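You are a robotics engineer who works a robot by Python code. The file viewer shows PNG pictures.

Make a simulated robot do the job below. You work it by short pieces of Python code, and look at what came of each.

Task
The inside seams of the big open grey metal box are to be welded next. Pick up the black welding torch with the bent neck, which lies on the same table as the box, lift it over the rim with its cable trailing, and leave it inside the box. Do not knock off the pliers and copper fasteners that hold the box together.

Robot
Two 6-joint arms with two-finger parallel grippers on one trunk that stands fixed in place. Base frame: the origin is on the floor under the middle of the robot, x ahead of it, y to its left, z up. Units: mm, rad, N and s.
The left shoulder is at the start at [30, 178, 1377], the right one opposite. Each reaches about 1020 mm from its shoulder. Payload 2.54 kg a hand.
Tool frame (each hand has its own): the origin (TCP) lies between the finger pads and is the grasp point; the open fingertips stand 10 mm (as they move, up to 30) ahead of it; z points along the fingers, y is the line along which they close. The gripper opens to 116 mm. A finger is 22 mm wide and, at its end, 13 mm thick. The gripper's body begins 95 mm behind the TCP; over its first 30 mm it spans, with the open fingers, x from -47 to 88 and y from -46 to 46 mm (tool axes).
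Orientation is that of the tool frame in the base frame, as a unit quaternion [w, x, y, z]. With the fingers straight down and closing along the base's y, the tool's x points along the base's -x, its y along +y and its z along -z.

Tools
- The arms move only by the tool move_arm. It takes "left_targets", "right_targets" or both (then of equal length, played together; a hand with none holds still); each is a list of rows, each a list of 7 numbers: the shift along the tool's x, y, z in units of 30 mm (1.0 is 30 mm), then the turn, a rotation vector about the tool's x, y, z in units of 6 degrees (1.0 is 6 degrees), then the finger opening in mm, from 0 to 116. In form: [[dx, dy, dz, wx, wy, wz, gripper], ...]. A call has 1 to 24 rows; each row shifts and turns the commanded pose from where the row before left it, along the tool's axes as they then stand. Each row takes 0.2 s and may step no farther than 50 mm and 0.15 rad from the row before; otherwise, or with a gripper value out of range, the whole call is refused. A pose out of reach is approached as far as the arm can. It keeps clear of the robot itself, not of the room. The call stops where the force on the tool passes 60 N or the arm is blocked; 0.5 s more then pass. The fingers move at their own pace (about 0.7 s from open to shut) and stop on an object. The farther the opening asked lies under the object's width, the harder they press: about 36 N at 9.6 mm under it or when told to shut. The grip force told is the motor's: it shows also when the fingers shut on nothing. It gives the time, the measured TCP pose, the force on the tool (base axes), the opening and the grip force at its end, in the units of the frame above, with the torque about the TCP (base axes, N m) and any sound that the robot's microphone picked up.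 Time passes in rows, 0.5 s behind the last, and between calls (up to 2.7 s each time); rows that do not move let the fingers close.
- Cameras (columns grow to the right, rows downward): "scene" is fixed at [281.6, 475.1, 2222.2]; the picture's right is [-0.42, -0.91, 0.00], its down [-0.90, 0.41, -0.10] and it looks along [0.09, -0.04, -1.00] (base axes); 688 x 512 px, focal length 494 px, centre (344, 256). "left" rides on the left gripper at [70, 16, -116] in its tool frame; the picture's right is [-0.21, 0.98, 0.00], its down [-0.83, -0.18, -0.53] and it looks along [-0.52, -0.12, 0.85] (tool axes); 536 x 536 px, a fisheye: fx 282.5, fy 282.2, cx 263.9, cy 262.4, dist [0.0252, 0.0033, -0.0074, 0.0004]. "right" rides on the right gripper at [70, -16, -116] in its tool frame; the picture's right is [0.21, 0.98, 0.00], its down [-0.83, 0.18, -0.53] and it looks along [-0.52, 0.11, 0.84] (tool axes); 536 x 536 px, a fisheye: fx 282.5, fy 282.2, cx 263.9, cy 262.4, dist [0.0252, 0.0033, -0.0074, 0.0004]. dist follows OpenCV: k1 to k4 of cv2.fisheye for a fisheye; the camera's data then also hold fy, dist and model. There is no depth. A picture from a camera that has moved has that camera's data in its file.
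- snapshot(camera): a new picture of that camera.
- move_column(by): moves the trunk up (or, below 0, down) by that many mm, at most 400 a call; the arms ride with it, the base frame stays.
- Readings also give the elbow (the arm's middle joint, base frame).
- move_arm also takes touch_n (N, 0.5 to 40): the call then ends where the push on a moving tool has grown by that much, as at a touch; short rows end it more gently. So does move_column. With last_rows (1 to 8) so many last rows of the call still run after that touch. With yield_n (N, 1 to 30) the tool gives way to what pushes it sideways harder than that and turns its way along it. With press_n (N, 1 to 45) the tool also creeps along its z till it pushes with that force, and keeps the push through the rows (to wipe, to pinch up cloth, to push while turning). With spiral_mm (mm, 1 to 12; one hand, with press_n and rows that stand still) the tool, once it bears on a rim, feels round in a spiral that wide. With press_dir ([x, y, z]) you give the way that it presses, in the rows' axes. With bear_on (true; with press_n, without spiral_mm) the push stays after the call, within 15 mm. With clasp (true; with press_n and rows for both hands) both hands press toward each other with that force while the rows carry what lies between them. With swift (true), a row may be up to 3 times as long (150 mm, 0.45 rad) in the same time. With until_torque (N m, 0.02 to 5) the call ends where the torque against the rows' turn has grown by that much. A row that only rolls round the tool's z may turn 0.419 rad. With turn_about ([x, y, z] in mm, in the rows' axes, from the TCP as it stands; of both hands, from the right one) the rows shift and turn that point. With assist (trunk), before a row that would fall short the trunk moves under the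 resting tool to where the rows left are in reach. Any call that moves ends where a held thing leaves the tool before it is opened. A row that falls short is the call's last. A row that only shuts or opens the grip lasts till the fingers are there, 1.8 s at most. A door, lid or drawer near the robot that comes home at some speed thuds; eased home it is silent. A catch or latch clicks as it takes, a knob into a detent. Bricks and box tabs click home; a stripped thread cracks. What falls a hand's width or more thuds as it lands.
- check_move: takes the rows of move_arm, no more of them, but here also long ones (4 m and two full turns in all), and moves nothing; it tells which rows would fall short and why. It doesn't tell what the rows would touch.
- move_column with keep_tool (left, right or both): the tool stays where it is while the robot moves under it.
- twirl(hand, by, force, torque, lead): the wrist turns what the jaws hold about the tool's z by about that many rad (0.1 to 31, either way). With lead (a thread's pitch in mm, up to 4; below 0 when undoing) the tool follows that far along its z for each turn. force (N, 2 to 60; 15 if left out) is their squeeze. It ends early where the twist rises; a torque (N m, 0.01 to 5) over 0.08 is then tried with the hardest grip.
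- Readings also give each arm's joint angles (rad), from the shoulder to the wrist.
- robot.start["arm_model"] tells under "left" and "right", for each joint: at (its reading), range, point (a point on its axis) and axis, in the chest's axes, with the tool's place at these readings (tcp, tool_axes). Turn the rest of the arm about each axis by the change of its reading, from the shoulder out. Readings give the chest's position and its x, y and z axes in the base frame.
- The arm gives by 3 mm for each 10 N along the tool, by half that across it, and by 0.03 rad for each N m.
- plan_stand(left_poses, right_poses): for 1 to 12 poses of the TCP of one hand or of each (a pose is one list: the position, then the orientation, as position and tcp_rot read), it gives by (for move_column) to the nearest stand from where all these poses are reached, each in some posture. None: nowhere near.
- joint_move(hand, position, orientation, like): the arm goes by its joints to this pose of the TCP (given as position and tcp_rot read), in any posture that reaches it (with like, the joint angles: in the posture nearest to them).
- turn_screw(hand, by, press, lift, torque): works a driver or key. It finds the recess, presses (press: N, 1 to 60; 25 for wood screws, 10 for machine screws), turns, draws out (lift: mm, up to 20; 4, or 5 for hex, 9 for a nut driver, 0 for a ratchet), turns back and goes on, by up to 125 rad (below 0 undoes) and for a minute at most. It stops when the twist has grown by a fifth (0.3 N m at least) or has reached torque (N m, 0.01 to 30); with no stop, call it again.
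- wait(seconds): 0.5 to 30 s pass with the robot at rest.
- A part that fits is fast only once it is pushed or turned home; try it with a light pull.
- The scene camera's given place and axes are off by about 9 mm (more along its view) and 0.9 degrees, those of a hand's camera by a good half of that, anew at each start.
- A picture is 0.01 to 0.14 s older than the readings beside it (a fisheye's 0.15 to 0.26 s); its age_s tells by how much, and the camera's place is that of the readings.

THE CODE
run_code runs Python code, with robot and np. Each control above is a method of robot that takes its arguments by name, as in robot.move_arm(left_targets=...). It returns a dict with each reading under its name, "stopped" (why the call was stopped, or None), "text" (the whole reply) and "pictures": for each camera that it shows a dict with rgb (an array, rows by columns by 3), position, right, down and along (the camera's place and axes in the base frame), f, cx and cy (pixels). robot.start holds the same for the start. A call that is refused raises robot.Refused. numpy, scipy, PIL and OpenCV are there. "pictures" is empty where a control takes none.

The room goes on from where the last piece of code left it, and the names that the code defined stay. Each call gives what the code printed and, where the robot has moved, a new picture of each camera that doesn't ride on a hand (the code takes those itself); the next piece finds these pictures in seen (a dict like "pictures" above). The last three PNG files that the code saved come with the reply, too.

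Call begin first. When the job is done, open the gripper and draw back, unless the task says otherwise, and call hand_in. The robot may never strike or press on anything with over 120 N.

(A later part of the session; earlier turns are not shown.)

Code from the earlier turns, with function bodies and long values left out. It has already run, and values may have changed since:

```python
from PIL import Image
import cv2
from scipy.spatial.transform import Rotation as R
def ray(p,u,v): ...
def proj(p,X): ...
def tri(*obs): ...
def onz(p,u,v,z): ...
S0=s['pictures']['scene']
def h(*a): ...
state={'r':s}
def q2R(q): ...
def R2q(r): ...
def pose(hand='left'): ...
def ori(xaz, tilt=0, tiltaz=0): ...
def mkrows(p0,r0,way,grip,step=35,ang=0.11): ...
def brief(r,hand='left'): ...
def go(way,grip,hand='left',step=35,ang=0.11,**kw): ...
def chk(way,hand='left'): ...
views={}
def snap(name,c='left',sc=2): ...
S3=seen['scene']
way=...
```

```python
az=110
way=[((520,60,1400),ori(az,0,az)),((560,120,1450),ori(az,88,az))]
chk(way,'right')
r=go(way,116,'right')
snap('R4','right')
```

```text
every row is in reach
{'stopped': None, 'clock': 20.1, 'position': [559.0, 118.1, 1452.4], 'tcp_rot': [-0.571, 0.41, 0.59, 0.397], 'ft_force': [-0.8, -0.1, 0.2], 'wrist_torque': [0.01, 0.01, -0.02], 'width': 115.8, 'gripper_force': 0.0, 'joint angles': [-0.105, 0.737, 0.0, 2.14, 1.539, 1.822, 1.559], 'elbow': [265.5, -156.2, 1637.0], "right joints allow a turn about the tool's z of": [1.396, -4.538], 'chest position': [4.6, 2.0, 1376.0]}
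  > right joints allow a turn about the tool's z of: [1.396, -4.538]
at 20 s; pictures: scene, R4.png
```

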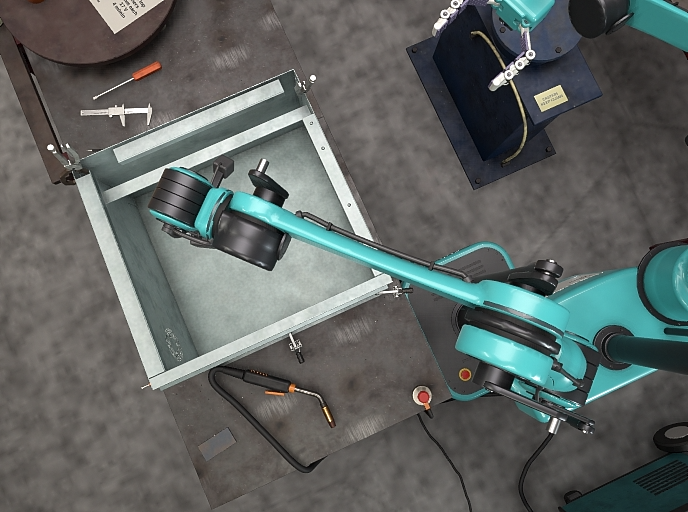

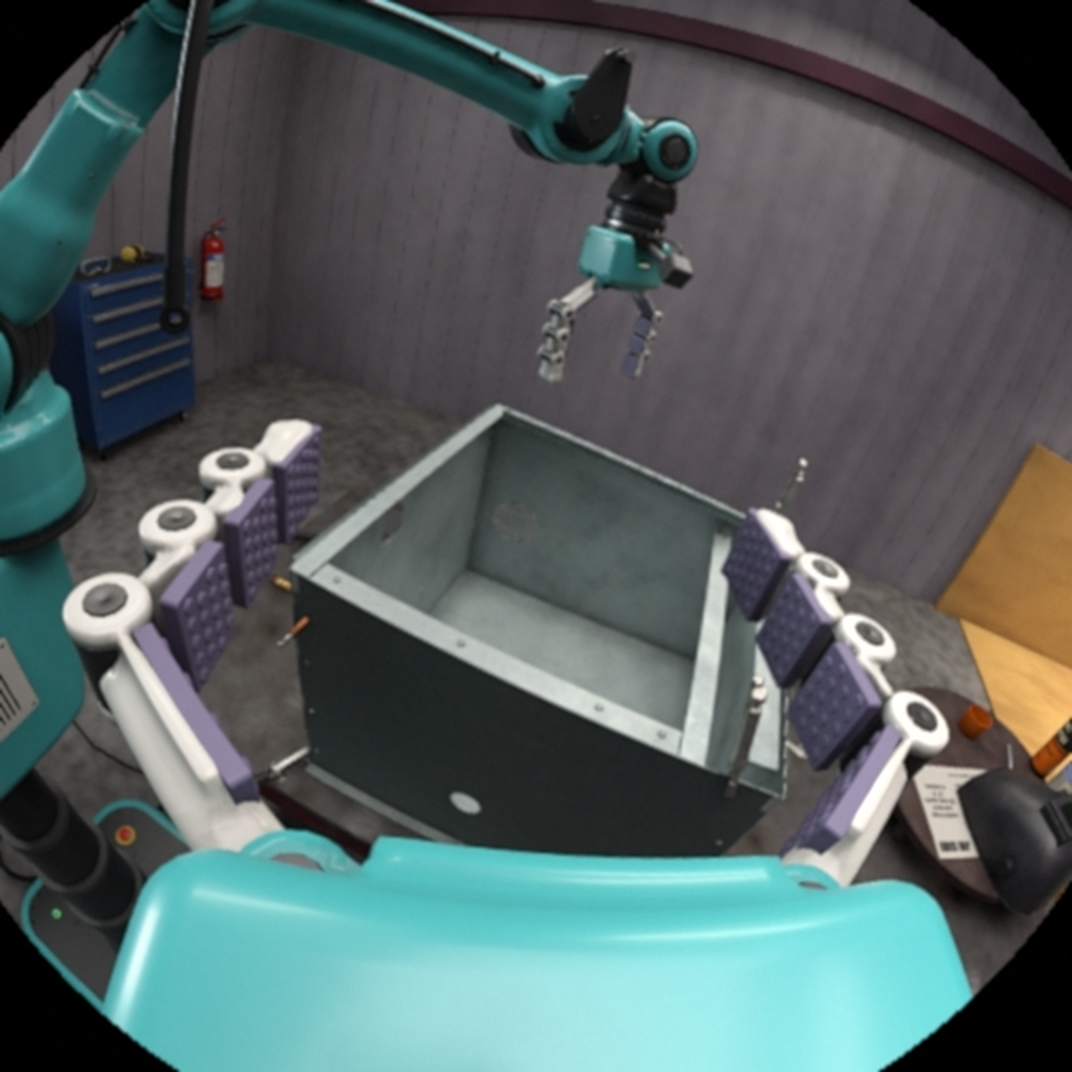

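```python
R4=views['R4'];L1=views['L1'];L2=views['L2'];L3=views['L3']
from scipy.optimize import least_squares
obs=[(S0,(432,370),(1.456,0.574,1.866),(53.2,372.8,1675.1)),(S0,(500,408),(2.063,0.297,2.019),(-21.0,269.7,1715.5)),(R4,h(175,318),(0.749,0.572,1.801),(168.4,305.8,1674.8))]
for hyp in ['level','upper','fore']:
    def f(x):
        e=[]
        for p,uv,(j1,j2,j4),E in obs:
            a={'level':0,'upper':j2-0.572,'fore':j4-1.801}[hyp]
            X=np.array(E)+(R.from_euler('z',j1)*R.from_euler('y',a)).apply(x)
            e+=list(proj(p,X)-uv)
        return e
    o=least_squares(f,[0,-80,-250]);print(hyp,o.x.round(),o.fun.round(1))
def crop(p,u,v,w=40,sc=8):
    im=Image.fromarray(p['rgb']).crop((u-w,v-w,u+w,v+w)).resize((2*w*sc,2*w*sc),Image.BICUBIC);return im
Image.fromarray(R4['rgb']).crop((0,0,380,230)).resize((1520,920),Image.LANCZOS).save('a.png')
```

```text
level [  21.  -76. -268.] [ 1.2 -3.   0.9  3.   0.1  0.8]
upper [  -4.  -78. -261.] [ 16.4  -9.  -15.1  29.5 -16.6  -2.8]
fore [  46.  -79. -261.] [ -3.7  -2.8  12.3 -15.1  16.4  -3.4]
at 20 s; pictures: a.png
```

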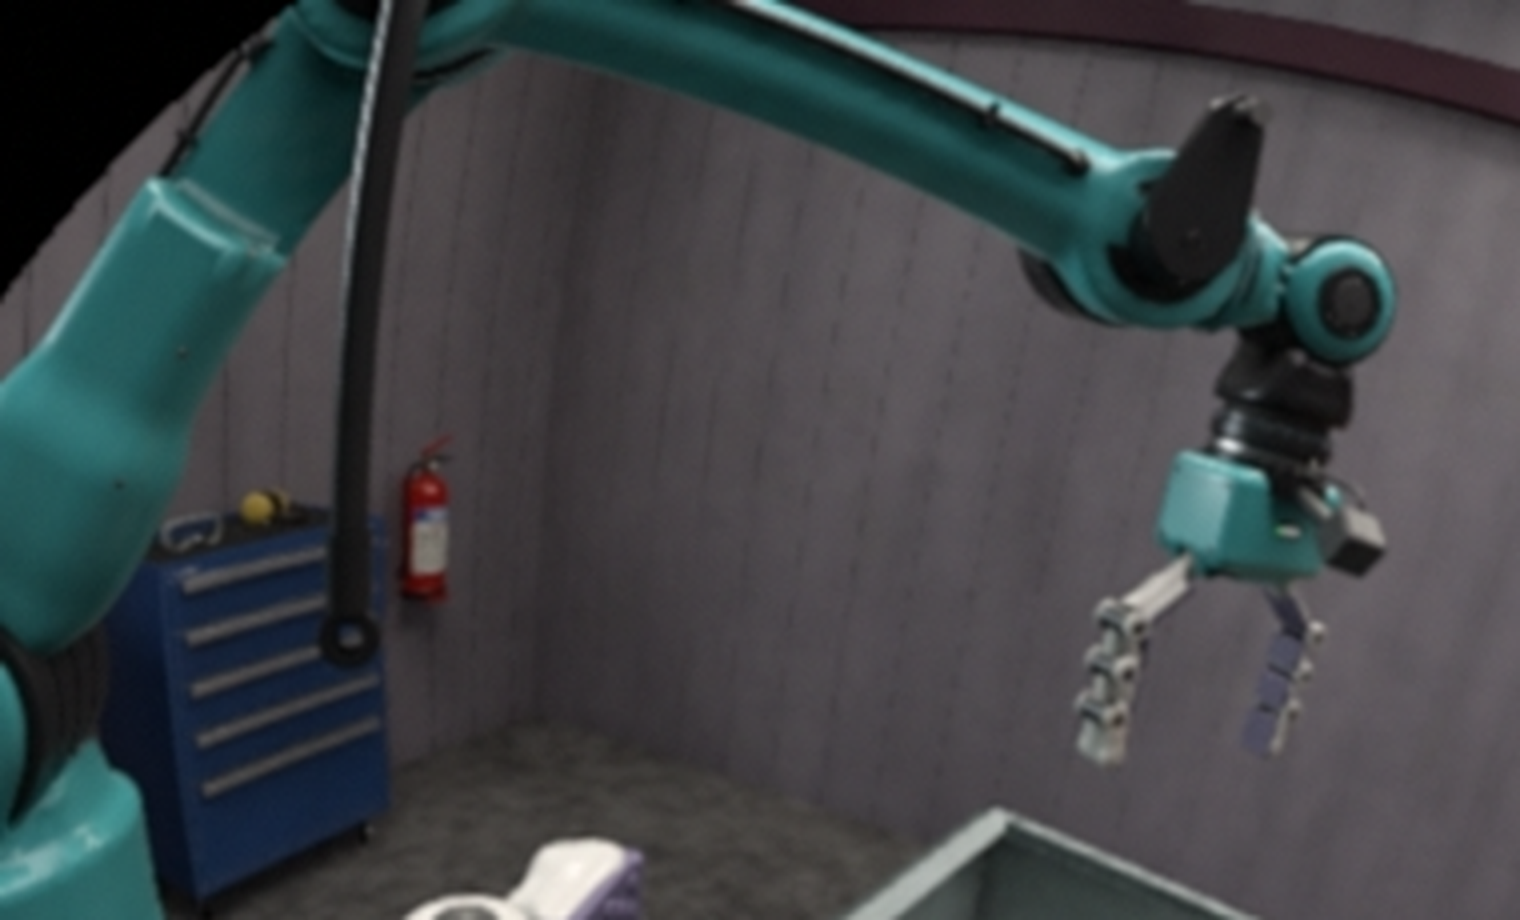

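```python
F={
'screw1':dict(S0=(752,527),L0=(398,668),R0=(987,239),L3=(954,289),R4=(337,580),L2=(541,853)),
'screw2':dict(S0=(698,410),L0=(446,749),R0=(920,400),L3=(845,96),R4=(461,644),L2=(588,885)),
'screw3':dict(S0=(646,296),L0=(481,805),R0=(845,540),R4=(599,708)),
'screw4':dict(S0=(623,246),R4=(662,735)),
'outNL':dict(S0=(306,779),L1=(513,636),L3=(438,725),R4=(499,405)),
'outNR':dict(S0=(785,566),L0=(368,634),L3=(993,336),R4=(293,553),L2=(513,846),R0=(990,178)),
'inNL':dict(S0=(333,740),L1=(447,627),L3=(446,698),R4=(503,417)),
'inNR':dict(S0=(752,553),L0=(408,649),L3=(950,330),R4=(322,564)),
'floorFL':dict(S0=(272,392),L0=(786,645),R0=(922,563),L3=(188,257),L1=(331,652)),
'floorNL':dict(L3=(469,506),R4=(468,570)),
'floorFR':dict(L0=(512,694),L1=(77,491)),
'tip':dict(S0=(665,853),L0=(579,192),R0=(991,76),L1=(497,96),L2=(596,384)),
'collar':dict(S0=(584,776),L0=(650,297),R0=(1001,174),L1=(462,228),L2=(684,460)),
'rear':dict(S0=(488,751),L0=(740,350),L1=(490,344)),
'trigend':dict(S0=(531,785),L0=(706,303),L1=(502,280),L2=(738,452)),
'tablecorner':dict(S0=(424,1018),L0=(863,116),L1=(790,277),L2=(853,212)),
'plate':dict(S0=(434,888),L0=(821,232),L1=(661,325),L2=(836,345)),
'clampmid_end':dict(S0=(602,724),L0=(615,343),L1=(396,238),L2=(661,506)),
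'clampR_end':dict(S0=(825,581),L0=(361,439),R0=(746,118),L1=(143,132),L2=(452,627)),
'clecoR':dict(S0=(807,535),L0=(346,612),R0=(897,169),L2=(487,813),R4=(280,642)),
'clecoL':dict(S0=(284,776),L0=(957,495),L1=(550,618)),
'ground':dict(S0=(846,793),L0=(359,226),L2=(399,467)),
'hole':dict(L0=(561,436),L1=(277,274),L2=(629,597),L3=(675,356)),
'holeR':dict(R0=(769,358),R4=(465,802),L3=(692,82)),
}
def corr(p,x):
    M=np.c_[p['right'],p['down'],p['along']]; M2=M@R.from_rotvec(x[3:]).as_matrix()
    q=dict(p); q['position']=np.array(p['position'])+M@x[:3]; q['right'],q['down'],q['along']=M2.T; return q
def BA(F):
    names=list(F); X0=[tri(*[(views[v],*h(*uv)) for v,uv in F[n].items()])[0] for n in names]
    ci={'S':0,'L':1,'R':2}
    def f(x):
        C=x[:18].reshape(3,6);P=x[18:].reshape(-1,3);e=[]
        cv={v:corr(views[v],C[ci[v[0]]]) for v in views}
        for n,X in zip(names,P):
            for v,uv in F[n].items(): e+=list((proj(cv[v],X)-h(*uv))/0.7)
        for k,sg in enumerate([1,.55,.55]):
            e+=list(C[k,:3]/(6*sg))+list(C[k,3:]/(0.01*sg))
        return np.array(e)
    o=least_squares(f,np.r_[np.zeros(18),np.ravel(X0)],loss='soft_l1',x_scale='jac')
    C=o.x[:18].reshape(3,6);P=dict(zip(names,o.x[18:].reshape(-1,3)))
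    print(C.round(4))
    for n in names: print(n,P[n].round(1),{v:round(float(np.linalg.norm(proj(corr(views[v],C[ci[v[0]]]),P[n])-h(*uv))),1) for v,uv in F[n].items()})
    return C,P
C,P=BA(F)
def cam(n): return corr(views[n],C[{'S':0,'L':1,'R':2}[n[0]]])
```

```text
[[ 7.9452e+00 -1.1603e+00  5.2482e+00 -2.7000e-03  6.0000e-03 -1.5000e-02]
 [-3.5663e+00 -2.7307e+00  2.8157e+00 -7.3000e-03  1.5000e-03 -7.0000e-04]
 [ 2.1200e-01  3.1549e+00 -5.2042e+00 -9.0000e-04  5.0000e-04 -1.6000e-03]]
screw1 [ 328.3  359.5 1138.2] {'S0': 0.8, 'L0': 0.5, 'R0': 0.9, 'L3': 0.4, 'R4': 0.2, 'L2': 1.2}
screw2 [ 472.8  360.1 1132.2] {'S0': 0.7, 'L0': 0.3, 'R0': 0.7, 'L3': 0.4, 'R4': 0.3, 'L2': 0.6}
screw3 [ 616.8  361.1 1125.7] {'S0': 0.7, 'L0': 0.6, 'R0': 0.4, 'R4': 0.3}
screw4 [ 683.1  362.1 1121.6] {'S0': 0.3, 'R4': 0.2}
outNL [ 276.3  903.9 1142.3] {'S0': 0.6, 'L1': 0.9, 'L3': 0.8, 'R4': 0.2}
outNR [ 280.   346.1 1141.4] {'S0': 1.8, 'L0': 1.6, 'L3': 1.5, 'R4': 6.2, 'L2': 0.5, 'R0': 1.7}
inNL [ 301.2  863.  1142.8] {'S0': 0.2, 'L1': 0.3, 'L3': 1.0, 'R4': 0.8}
inNR [ 303.7  374.1 1137.3] {'S0': 0.9, 'L0': 1.9, 'L3': 0.3, 'R4': 2.0}
floorFL [814.9 900.6 761.6] {'S0': 2.1, 'L0': 0.3, 'R0': 1.9, 'L3': 0.8, 'L1': 0.4}
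floorNL [285.6 896.7 761.9] {'L3': 0.0, 'R4': 0.0}
floorFR [877.6 330.3 707.5] {'L0': 0.0, 'L1': 0.0}
tip [-30.2 627.8 758.1] {'S0': 0.5, 'L0': 0.1, 'R0': 0.1, 'L1': 0.7, 'L2': 0.2}
collar [117.7 691.9 764.2] {'S0': 0.5, 'L0': 0.7, 'R0': 0.9, 'L1': 0.2, 'L2': 0.2}
rear [205.5 802.  782.5] {'S0': 0.7, 'L0': 0.5, 'L1': 0.1}
trigend [137.  765.5 771.5] {'S0': 0.4, 'L0': 0.1, 'L1': 0.5, 'L2': 0.2}
tablecorner [-102.9 1032.5  752.5] {'S0': 0.4, 'L0': 1.3, 'L1': 0.6, 'L2': 0.8}
plate [ 58.3 951.2 752.5] {'S0': 0.4, 'L0': 0.8, 'L1': 0.4, 'L2': 0.2}
clampmid_end [172.9 637.4 763.6] {'S0': 0.6, 'L0': 0.2, 'L1': 0.4, 'L2': 0.2}
clampR_end [231.5 259.2 765.3] {'S0': 0.4, 'L0': 0.6, 'R0': 1.8, 'L1': 0.4, 'L2': 1.2}
clecoR [ 298.3  299.3 1077.2] {'S0': 0.3, 'L0': 0.1, 'R0': 0.5, 'L2': 0.3, 'R4': 0.4}
clecoL [ 288.1  950.1 1082. ] {'S0': 0.1, 'L0': 0.7, 'L1': 0.6}
ground [-55.6 354.9 780.9] {'S0': 1.2, 'L0': 0.1, 'L2': 0.6}
hole [279.9 541.8 794.5] {'L0': 0.1, 'L1': 1.1, 'L2': 0.7, 'L3': 0.2}
holeR [523.8 345.5 871.9] {'R0': 0.7, 'R4': 0.7, 'L3': 0.9}
at 20 s; pictures: none, as the robot has not moved
```

```python
# measure some arm points in the arm frame (pose L3)
def armframe(X,E,j1): return R.from_euler('z',-j1).apply(np.array(X)-E).round()
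E=np.array([168.4,305.8,1674.8]);j1=0.749;j4=1.801
W5=E+R.from_euler('z',j1).apply([326.4*np.sin(j4),0,326.4*np.cos(j4)])
cS=cam('S3');cR=cam('R4')
def c3(u,v): return (130+(u+.5)/3-.5,130+(v+.5)/3-.5)
def c4(u,v): return ((u+.5)/4-.5,(v+.5)/4-.5)
X,e=tri((cS,*c3(405,88)),(cR,*c4(1243,105)));print('pin',e,armframe(X,W5,j1))
X,e=tri((cS,*c3(600,287)),(cR,*c4(993,113)));print('clip',e,armframe(X,W5,j1))
for nm,uv,dz in [('motor left',(340,390),0),('fore L',(700,415),25),('fore R',(720,360),25),('hub R',(400,205),30)]:
    print(nm,armframe(onz(cS,*c3(*uv),W5[2]+dz),W5,j1))
def onlat(p,u,v,lat):
    o,d=ray(p,u,v);n=R.from_euler('z',j1).apply([0,1,0]);return o+d*((E@n+lat-o@n)/(d@n))
for nm,uv,lat in [('fore bottom',(800,135),-40),('fore top',(830,35),-40),('fore bottom2',(1020,232),-40),('hub bottom',(1150,327),-40),('hub top',(1150,152),-40),('motor',(1040,295),0),('elbow bottom',(400,85),-40),('j6 front',(1395,300),-25)]:
    X=onlat(cR,*c4(*uv),lat);a=armframe(X,W5,j1);print(nm,a,'perp to forearm',round(a[0]*-np.cos(j4)+a[2]*np.sin(j4)))
```

```text
pin [6.6, 6.6] [ 14. -72.  60.]
clip [1.8, 1.8] [-79. -38.  30.]
motor left [ 7. 40. -0.]
fore L [-134.   -8.   25.]
fore R [-133.  -31.   25.]
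hub R [ 10. -37.  30.]
fore bottom [-153.  -40.    4.] perp to forearm -31
fore top [-151.  -40.   47.] perp to forearm 11
fore bottom2 [-59. -40. -17.] perp to forearm -30
hub bottom [  7. -40. -44.] perp to forearm -41
hub top [-13. -40.  32.] perp to forearm 28
motor [-30.   0. -39.] perp to forearm -45
elbow bottom [-304.  -40.   11.] perp to forearm -59
j6 front [138. -25.   8.] perp to forearm 39
at 20 s; pictures: none, as the robot has not moved
```

```python
def ik(p,r,zs):
    W=np.array(p,float)-r.apply([0,0,245]); sh=np.array([30.5,179.5,zs]); d=W-sh
    j1=np.arctan2(d[1],d[0]); rr=np.hypot(d[0],d[1])-100; zz=d[2]; D=np.hypot(rr,zz); a,b=353.6,326.4
    if D>a+b: return None
    ph=np.arctan2(rr,zz); j2=ph-np.arccos((a*a+D*D-b*b)/(2*a*D)); j4=ph+np.arccos((b*b+D*D-a*a)/(2*b*D))
    return j1,j2,j4,sh,W
def parts(p,r,zs,op=60):
    j1,j2,j4,sh,W=ik(p,r,zs);A=R.from_euler('z',j1)
    E=sh+A.apply([353.6*np.sin(j2),0,353.6*np.cos(j2)]);W5=E+A.apply([326.4*np.sin(j4),0,326.4*np.cos(j4)])
    seg=lambda a,b,rad,n=25:(np.linspace(a,b,n),rad)
    o=lambda *v:A.apply(v); t=lambda *v:np.array(p)+r.apply(v)
    return dict(upper=seg(sh,E,60),elbow=seg(E+o(0,-20,0),E+o(0,50,0),62),rod=seg(E+o(21,-76,58),E+o(21,-76,-268),12,60),
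      fore=seg(E+o(0,-25,0),W5+o(0,-25,0),27,60),motor=seg(W5+o(0,-25,0),W5+o(0,15,0),50),crank=seg(W5+o(0,-62,0),W5+o(14,-70,60),25),
      wrist=seg(W,t(0,0,-170),48),body=seg(t(0,-20,-125),t(0,20,-125),48),cam=seg(t(70,16,-116),t(70,16,-135),25),
      f1=seg(t(0,-op/2-15,0),t(0,-op/2-25,-60),15),f2=seg(t(0,op/2+15,0),t(0,op/2+25,-60),15)),(j1,j2,j4)
boxes={'near':([276,346,752],[281,904,1142]),'nearfl':([276,346,1130],[304,904,1142]),'right':([280,344,752],[830,348,1140]),'rightfl':([280,344,1125],[830,375,1140]),
'left':([280,897,752],[830,903,1142]),'leftfl':([280,863,1120],[830,903,1142]),'far':([790,346,752],[830,903,1140]),'brace':([685,346,1080],[745,903,1130]),
'clecoR':([290,295,1068],[306,346,1086]),'clecoL':([280,900,1074],[296,955,1090]),'clamp':([168,618,752],[280,656,795]),'pliers':([700,300,1080],[770,370,1250])}
def clear(p,r,zs,op=60,n=4):
    if ik(p,r,zs) is None: return 'out of reach'
    Ps,j=parts(p,r,zs,op);out=[]
    for k,(X,rad) in Ps.items():
        best=min((float(np.linalg.norm(np.maximum(np.maximum(np.array(lo)-X,X-np.array(hi)),0),axis=1).min()-rad),b) for b,(lo,hi) in boxes.items())
        out.append((round(best[0]),k,best[1]))
    return np.round(j,2).tolist(),sorted(out)[:n]
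print('grasp')
for tl in [0,10,20]:
    for zs in [1150,1200]: print(tl,zs,clear((172,762,772),ori(231,tl,51),zs))
print('place')
for az in [44,46,48,50,52]:
  for rr in [620,660,690]:
    for j2 in [1.44]:
        j4=np.pi-np.arcsin((rr-100-353.6*np.sin(j2))/326.4); zs=775+245-326.4*np.cos(j4)-353.6*np.cos(j2)
        p=(30.5+rr*np.cos(np.radians(az)),179.5+rr*np.sin(np.radians(az)),775)
        print(az,rr,np.round(p),round(zs),clear(p,ori(340),zs))
r=go([((130,720,1330),ori(231))],70)
snap('L5')
```

```text
grasp
0 1150 ([1.33, 1.16, 2.57], [(31, 'crank', 'near'), (40, 'body', 'near'), (46, 'f1', 'near'), (53, 'motor', 'near')])
0 1200 ([1.33, 1.28, 2.63], [(31, 'crank', 'near'), (40, 'body', 'near'), (46, 'f1', 'near'), (53, 'motor', 'near')])
10 1150 ([1.36, 1.11, 2.68], [(53, 'f1', 'near'), (54, 'body', 'near'), (55, 'crank', 'near'), (75, 'wrist', 'near')])
10 1200 ([1.36, 1.24, 2.74], [(53, 'f1', 'near'), (54, 'body', 'near'), (55, 'crank', 'near'), (75, 'wrist', 'near')])
20 1150 ([1.4, 1.1, 2.8], [(49, 'f1', 'clamp'), (64, 'body', 'clamp'), (77, 'crank', 'near'), (78, 'cam', 'clamp')])
20 1200 ([1.4, 1.24, 2.86], [(49, 'f1', 'clamp'), (64, 'body', 'clamp'), (77, 'crank', 'near'), (78, 'cam', 'clamp')])
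place
44 620 [476. 610. 775.] 1253 ([0.77, 1.44, 2.6], [(-4, 'rod', 'rightfl'), (32, 'fore', 'nearfl'), (63, 'motor', 'near'), (93, 'upper', 'near')])
44 660 [505. 638. 775.] 1224 ([0.77, 1.44, 2.45], [(-4, 'rod', 'rightfl'), (36, 'fore', 'nearfl'), (65, 'upper', 'near'), (66, 'elbow', 'near')])
44 690 [527. 659. 775.] 1196 ([0.77, 1.44, 2.32], [(-4, 'rod', 'rightfl'), (31, 'fore', 'nearfl'), (37, 'upper', 'near'), (38, 'elbow', 'near')])
46 620 [461. 625. 775.] 1253 ([0.8, 1.44, 2.6], [(7, 'rod', 'rightfl'), (23, 'fore', 'nearfl'), (50, 'motor', 'near'), (95, 'elbow', 'near')])
46 660 [489. 654. 775.] 1224 ([0.8, 1.44, 2.45], [(7, 'rod', 'rightfl'), (27, 'fore', 'nearfl'), (66, 'elbow', 'near'), (66, 'upper', 'near')])
46 690 [510. 676. 775.] 1196 ([0.8, 1.44, 2.32], [(7, 'rod', 'rightfl'), (23, 'fore', 'nearfl'), (38, 'elbow', 'near'), (39, 'upper', 'near')])
48 620 [445. 640. 775.] 1253 ([0.84, 1.44, 2.6], [(13, 'fore', 'nearfl'), (18, 'rod', 'rightfl'), (36, 'motor', 'near'), (95, 'elbow', 'near')])
48 660 [472. 670. 775.] 1224 ([0.84, 1.44, 2.45], [(18, 'fore', 'nearfl'), (18, 'rod', 'rightfl'), (63, 'motor', 'near'), (66, 'elbow', 'near')])
48 690 [492. 692. 775.] 1196 ([0.84, 1.44, 2.32], [(15, 'fore', 'nearfl'), (18, 'rod', 'rightfl'), (38, 'elbow', 'near'), (40, 'upper', 'near')])
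50 620 [429. 654. 775.] 1253 ([0.87, 1.44, 2.6], [(3, 'fore', 'nearfl'), (12, 'rod', 'nearfl'), (22, 'motor', 'near'), (93, 'body', 'near')])
50 660 [455. 685. 775.] 1224 ([0.87, 1.44, 2.45], [(8, 'fore', 'nearfl'), (12, 'rod', 'nearfl'), (48, 'motor', 'near'), (66, 'elbow', 'near')])
50 690 [474. 708. 775.] 1196 ([0.87, 1.44, 2.32], [(6, 'fore', 'nearfl'), (12, 'rod', 'nearfl'), (38, 'elbow', 'near'), (42, 'upper', 'near')])
52 620 [412. 668. 775.] 1253 ([0.91, 1.44, 2.6], [(-8, 'fore', 'nearfl'), (3, 'rod', 'nearfl'), (8, 'motor', 'near'), (76, 'body', 'near')])
52 660 [437. 700. 775.] 1224 ([0.91, 1.44, 2.45], [(-2, 'fore', 'nearfl'), (3, 'rod', 'nearfl'), (32, 'motor', 'near'), (67, 'elbow', 'near')])
52 690 [455. 723. 775.] 1196 ([0.91, 1.44, 2.32], [(-3, 'fore', 'nearfl'), (3, 'rod', 'nearfl'), (39, 'elbow', 'near'), (44, 'upper', 'near')])
{'stopped': None, 'clock': 23.9, 'position': [129.3, 719.8, 1332.8], 'tcp_rot': [0.0, -0.431, 0.902, 0.0], 'ft_force': [-0.8, 0.6, -0.1], 'wrist_torque': [-0.01, -0.03, -0.02], 'width': 69.6, 'gripper_force': 0.0, 'joint angles': [1.395, 0.417, 0.0, 1.944, 0.0, 1.571, -0.503], 'elbow': [53.6, 315.8, 1701.2], "left joints allow a turn about the tool's z of": [2.443, -3.491], 'chest position': [2.1, 1.7, 1375.9]}
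  > left joints allow a turn about the tool's z of: [2.443, -3.491]
at 24 s; pictures: scene, L5.png
```

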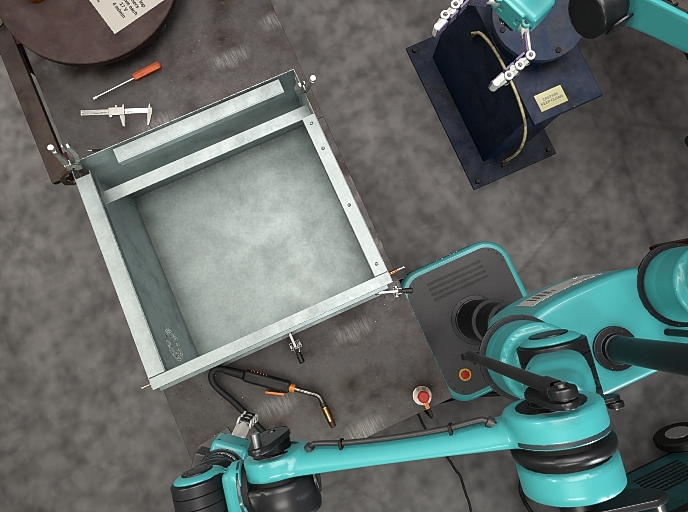

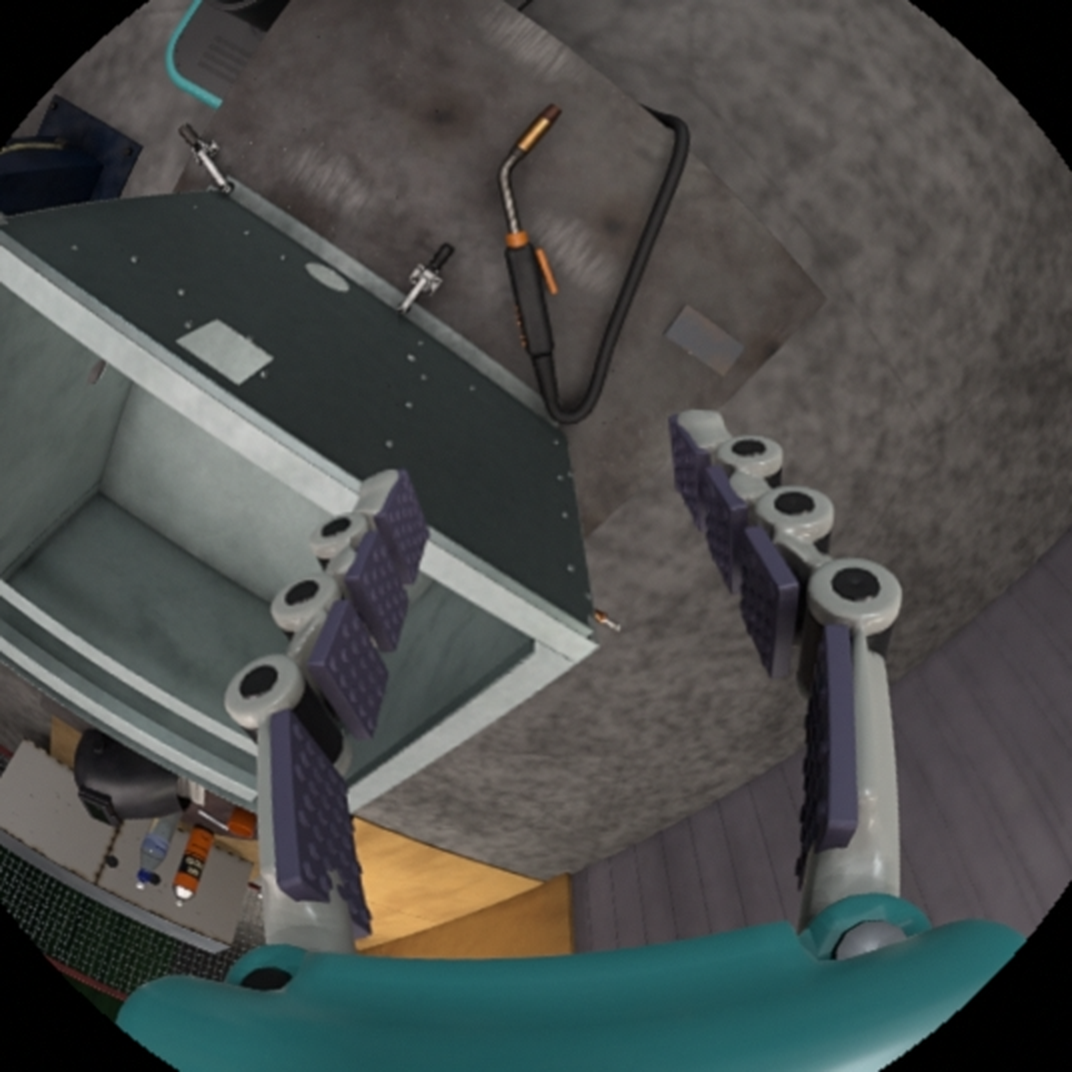

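```python
r=robot.move_column(by=-200);state['r']=r;brief(r);brief(r,'right')
zs=r['chest position'][2]+1.6
print(clear((120,700,980),ori(231),zs))
r=go([((120,700,980),ori(231))],70,step=25)
snap('L6');snap('R6','right')
```

```text
{'stopped': None, 'clock': 26.9, 'position': [129.1, 719.5, 1133.1], 'tcp_rot': [-0.001, -0.431, 0.902, 0.0], 'ft_force': [-0.5, -0.5, -0.6], 'wrist_torque': [0.01, -0.01, 0.03], 'width': 69.6, 'gripper_force': 0.0, 'joint angles': [1.393, 0.419, 0.0, 1.944, -0.002, 1.571, -0.501], 'elbow': [53.3, 319.0, 1503.8], 'chest position': [2.2, 3.1, 1177.2]}
{'stopped': None, 'clock': 26.9, 'position': [559.0, 117.9, 1253.2], 'tcp_rot': [-0.572, 0.41, 0.589, 0.398], 'ft_force': [-0.2, -0.2, 0.4], 'wrist_torque': [0.02, -0.04, 0.02], 'width': 115.8, 'gripper_force': 0.2, 'joint angles': [-0.105, 0.742, 0.0, 2.136, 1.539, 1.822, 1.56], 'elbow': [267.6, -153.7, 1441.0], 'chest position': [2.2, 3.1, 1177.2]}
([1.4, 0.63, 2.4], [(92, 'body', 'near'), (98, 'f1', 'near'), (108, 'wrist', 'near'), (114, 'crank', 'near')])
{'stopped': None, 'clock': 28.9, 'position': [119.0, 699.8, 979.3], 'tcp_rot': [0.0, -0.431, 0.902, 0.0], 'ft_force': [0.7, -0.7, -0.4], 'wrist_torque': [-0.02, 0.01, 0.02], 'width': 69.6, 'gripper_force': 0.1, 'joint angles': [1.401, 0.616, 0.0, 2.393, -0.002, 1.569, -0.51], 'elbow': [65.7, 377.4, 1466.2], "left joints allow a turn about the tool's z of": [2.443, -3.491], 'chest position': [2.2, 3.1, 1177.4]}
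  > left joints allow a turn about the tool's z of: [2.443, -3.491]
at 29 s; pictures: scene, L6.png, R6.png
```

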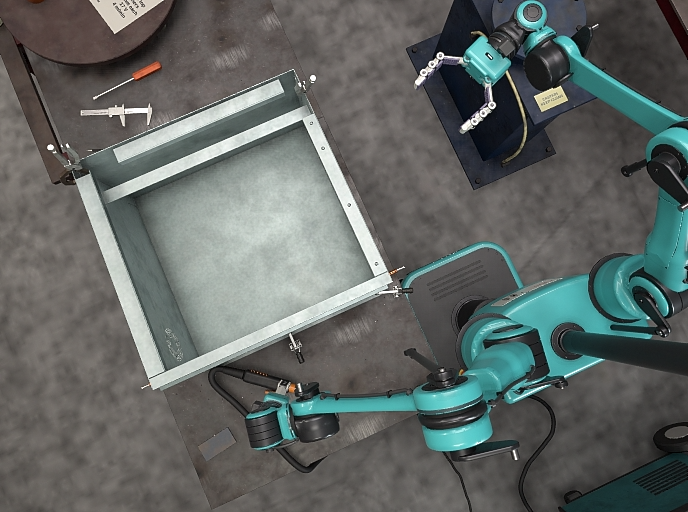

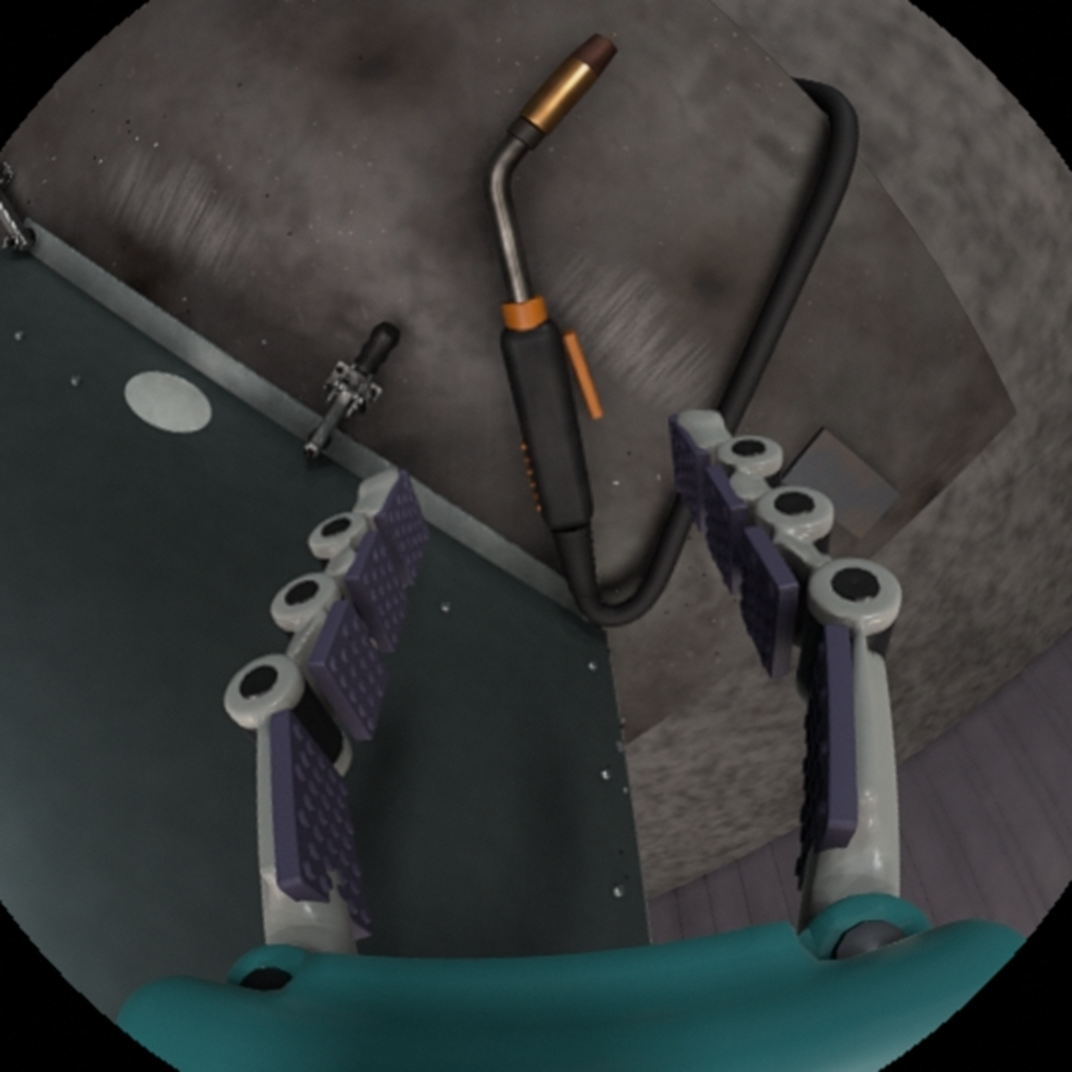

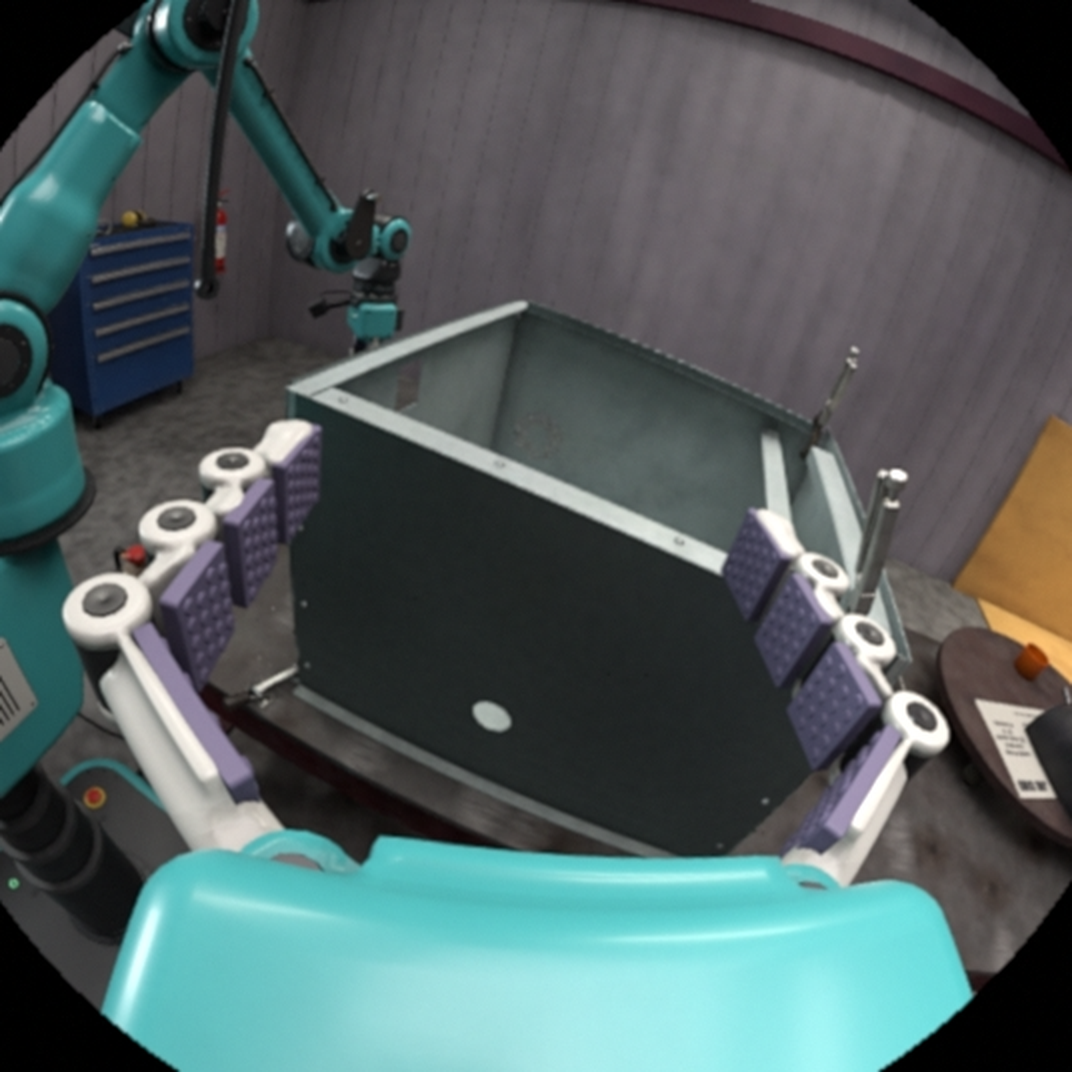

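```python
F['tip'].update(L6=(606,38),L5=(556,106))
F['collar'].update(L6=(524,313),L5=(516,239))
F['rear'].update(L6=(570,527),L5=(541,354))
F['trigend'].update(L6=(598,417),L5=(554,292))
F['tablecorner'].update(L6=(1016,411),L5=(827,296))
F['clampmid_end'].update(L6=(390,326),L5=(450,245))
F['hole'].update(L6=(168,402),L5=(327,277))
F['holeR'].update(R6=(492,716))
F['screw1'].update(R6=(343,400));F['screw2'].update(R6=(500,464));F['screw3'].update(R6=(679,541))
F['outNL'].update(L5=(598,645),R6=(523,301));F['inNL'].update(L5=(535,642))
F['clecoL'].update(L5=(619,627))
del F['outNR']['R4']
F['platec']=dict(L6=(825,427),L5=(688,305),L1=(640,289),L0=(789,221),L2=(801,347))
C,P=BA(F)
c=cam('L6')
for nm,uv in dict(fl=(501,340),fr=(558,328),ml=(524,440),mr=(583,428),rl=(543,515),rr=(593,510),trig0=(569,334),trig1=(598,417),relief=(585,590),bend=(612,615)).items():
    print(nm,onz(c,*h(*uv),770))
Image.fromarray(views['L6']['rgb']).crop((210,130,370,330)).resize((960,1200),Image.BICUBIC).point(lambda v:min(255,v*2)).save('a.png')
```

```text
[[ 4.6177e+00  1.0938e+00  8.4305e+00 -1.5000e-03  8.4000e-03 -1.3800e-02]
 [-3.1995e+00 -2.6028e+00  6.5872e+00 -5.4000e-03  1.2000e-03 -1.4000e-03]
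 [ 7.8060e-01  4.5910e-01 -5.5610e+00 -3.5000e-03 -4.0000e-04 -1.1000e-03]]
screw1 [ 327.2  360.4 1135.6] {'S0': 1.0, 'L0': 0.5, 'R0': 1.2, 'L3': 0.3, 'R4': 1.1, 'L2': 1.4, 'R6': 1.1}
screw2 [ 472.   361.3 1129.6] {'S0': 0.6, 'L0': 0.4, 'R0': 0.9, 'L3': 0.4, 'R4': 0.7, 'L2': 0.9, 'R6': 1.1}
screw3 [ 616.8  362.6 1122.6] {'S0': 0.4, 'L0': 1.0, 'R0': 0.7, 'R4': 0.8, 'R6': 0.8}
screw4 [ 682.4  362.9 1121.9] {'S0': 0.1, 'R4': 0.1}
outNL [ 276.5  904.  1139.3] {'S0': 0.5, 'L1': 1.3, 'L3': 1.0, 'R4': 0.6, 'L5': 0.4, 'R6': 1.3}
outNR [ 279.   346.2 1137.8] {'S0': 1.5, 'L0': 1.3, 'L3': 1.3, 'L2': 0.9, 'R0': 0.7}
inNL [ 301.1  862.8 1141.4] {'S0': 0.3, 'L1': 0.6, 'L3': 0.6, 'R4': 0.5, 'L5': 0.5}
inNR [ 303.7  376.1 1136.2] {'S0': 1.3, 'L0': 1.3, 'L3': 0.4, 'R4': 2.7}
floorFL [813.4 900.4 759. ] {'S0': 2.7, 'L0': 0.1, 'R0': 1.2, 'L3': 1.1, 'L1': 0.4}
floorNL [286.2 895.2 762.2] {'L3': 0.1, 'R4': 0.1}
floorFR [880.2 330.  701.8] {'L0': 0.2, 'L1': 0.2}
tip [-31.5 627.2 760.6] {'S0': 0.9, 'L0': 0.6, 'R0': 1.1, 'L1': 1.6, 'L2': 0.4, 'L6': 2.8, 'L5': 0.8}
collar [117.9 691.7 761.8] {'S0': 0.5, 'L0': 0.7, 'R0': 0.7, 'L1': 0.5, 'L2': 0.1, 'L6': 0.1, 'L5': 0.3}
rear [206.6 801.6 775. ] {'S0': 0.4, 'L0': 1.0, 'L1': 0.7, 'L6': 0.2, 'L5': 0.6}
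trigend [138.1 765.5 768.4] {'S0': 0.6, 'L0': 0.3, 'L1': 0.7, 'L2': 0.4, 'L6': 0.4, 'L5': 0.4}
tablecorner [-101.8 1034.1  746.5] {'S0': 0.2, 'L0': 1.2, 'L1': 1.0, 'L2': 0.9, 'L6': 0.2, 'L5': 0.6}
plate [ 58.9 951.4 748.5] {'S0': 0.4, 'L0': 0.8, 'L1': 0.5, 'L2': 0.3}
clampmid_end [171.8 635.5 762. ] {'S0': 1.3, 'L0': 0.8, 'L1': 0.9, 'L2': 0.6, 'L6': 1.5, 'L5': 1.1}
clampR_end [231.6 259.8 763.2] {'S0': 0.6, 'L0': 0.6, 'R0': 1.6, 'L1': 0.5, 'L2': 1.3}
clecoR [ 297.3  300.3 1075.4] {'S0': 0.4, 'L0': 0.4, 'R0': 0.5, 'L2': 0.5, 'R4': 1.0}
clecoL [ 289.2  950.  1078.4] {'S0': 0.4, 'L0': 0.7, 'L1': 1.2, 'L5': 0.6}
ground [-55.2 355.3 779.4] {'S0': 1.2, 'L0': 0.3, 'L2': 0.6}
hole [279.8 541.7 795.2] {'L0': 0.5, 'L1': 1.6, 'L2': 1.2, 'L3': 0.3, 'L6': 1.2, 'L5': 1.3}
holeR [523.5 345.8 867. ] {'R0': 0.5, 'R4': 1.5, 'L3': 0.8, 'R6': 0.7}
platec [ 41.8 901.9 748.1] {'L6': 0.6, 'L5': 1.0, 'L1': 0.3, 'L0': 0.3, 'L2': 0.8}
fl [137.3 690.4 770. ]
fr [111.5 711.2 770. ]
ml [178.3 739.9 770. ]
mr [149.4 762.9 770. ]
rl [212.8 783.5 770. ]
rr [189.1 806.8 770. ]
trig0 [110.2 718.3 770. ]
trig1 [138.2 765.2 770. ]
relief [242.9 848.1 770. ]
bend [248.3 880.9 770. ]
at 29 s; pictures: a.png
```

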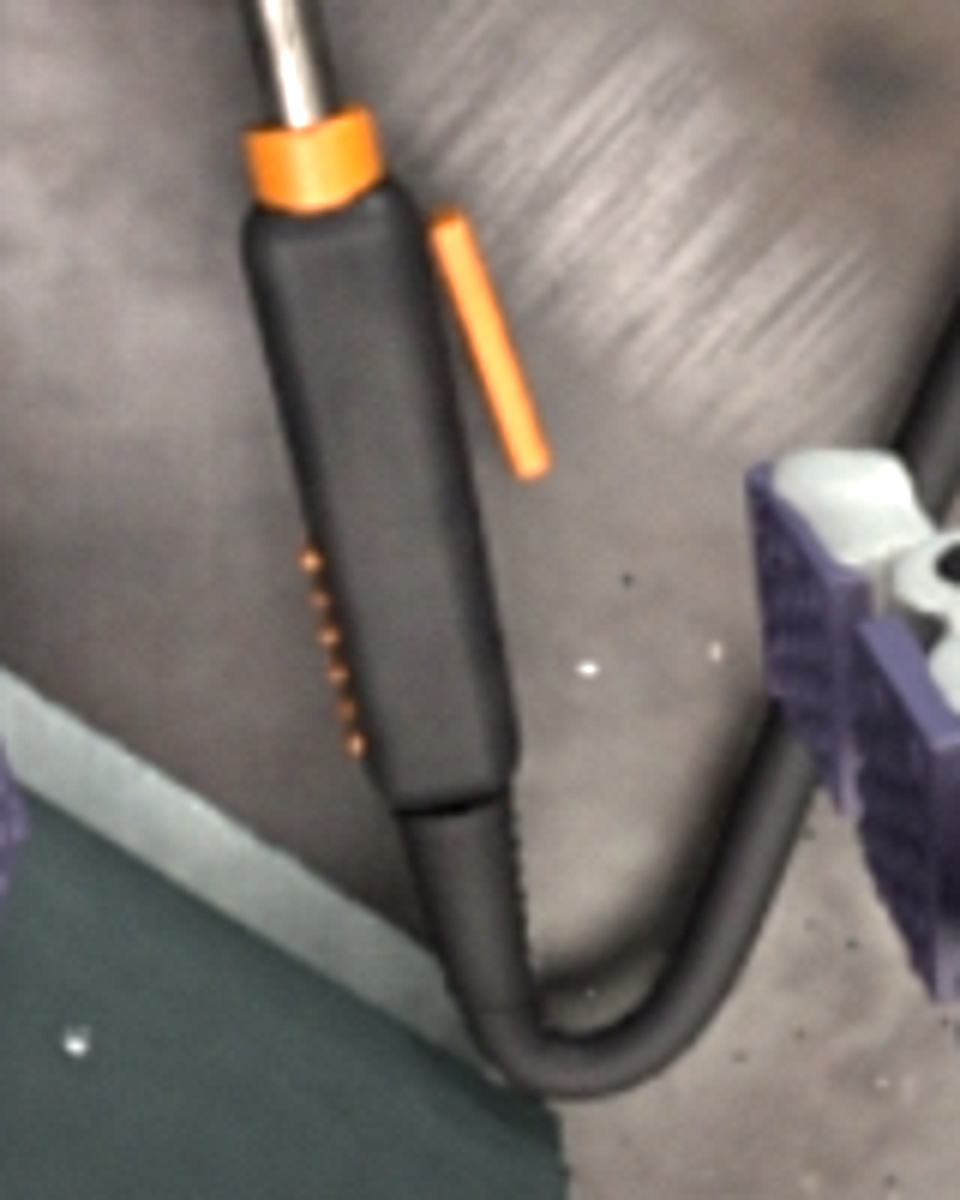

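```python
def toolray(u,v):
    Mt=np.array([[-0.21,0.98,0.0],[-0.83,-0.18,-0.53],[-0.52,-0.12,0.85]])
    p=dict(views['L6']);p0,r0=np.array([119.0,699.8,979.3]),q2R([0.0,-0.431,0.902,0.0])
    c=cam('L6');o,d=ray(c,*h(u,v));return r0.inv().apply(o-p0),r0.inv().apply(d)
for nm,uv,y in [('70L',(403,470),-35),('70R',(670,418),35),('116L',(311,519),-58),('116R',(778,427),58)]:
    o,d=toolray(*uv);print(nm,(o+d*(y-o[1])/d[1]).round(1),(o+d*(11-o[0])/d[0]).round(1))
G=np.array([178,766,0.]);OR=ori(231)
print(clear(G+[0,0,860],OR,zs,60),clear(G+[0,0,778],OR,zs,60))
r=go([(G+[0,0,865],OR)],60,step=15)
p=snap('L7')
def overlay(n,pts,fn='a.png',sc=2,box=None):
    c=cam(n);im=cv2.resize(views[n]['rgb'],None,fx=sc,fy=sc,interpolation=cv2.INTER_CUBIC)
    im=np.ascontiguousarray((255*(im/255.)**0.7).astype(np.uint8))
    for X in pts:
        u,v=(proj(c,X)+.5)*sc-.5;cv2.circle(im,(int(round(u)),int(round(v))),3,(255,0,0),-1)
    im=Image.fromarray(im)
    if box: im=im.crop([b*sc for b in box])
    im.save(fn)
pp,rr_=pose()
overlay('L7',[pp+rr_.apply([x,y,pp[2]-766]) for x in(-11,0,11) for y in(-30,-18,0,18,30)]+[P['collar'],P['rear'],P['trigend']],sc=4,box=(140,60,420,340))
```

```text
70L [ 11.3 -35.   20.4] [ 11.  -35.2  21. ]
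70R [10.7 35.  21.1] [11.  34.9 20.5]
116L [ 10.  -58.    6.1] [ 11.  -56.8   4.1]
116R [10.7 58.   5.7] [11.  57.7  5. ]
([1.32, 1.03, 2.47], [(29, 'crank', 'near'), (34, 'body', 'near'), (40, 'f1', 'near'), (48, 'motor', 'near')]) ([1.32, 1.22, 2.58], [(26, 'crank', 'near'), (34, 'body', 'near'), (40, 'f1', 'near'), (48, 'motor', 'near')])
{'stopped': None, 'clock': 31.5, 'position': [178.9, 766.4, 866.3], 'tcp_rot': [-0.003, -0.431, 0.902, 0.0], 'ft_force': [-0.4, -0.5, 0.0], 'wrist_torque': [0.02, 0.01, 0.03], 'width': 59.8, 'gripper_force': 0.0, 'joint angles': [1.325, 1.007, 0.0, 2.457, -0.002, 1.571, -0.433], 'elbow': [102.7, 469.2, 1363.3], "left joints allow a turn about the tool's z of": [2.443, -3.316], 'chest position': [2.4, 3.5, 1177.4]}
  > left joints allow a turn about the tool's z of: [2.443, -3.316]
at 32 s; pictures: scene, L7.png, a.png
```

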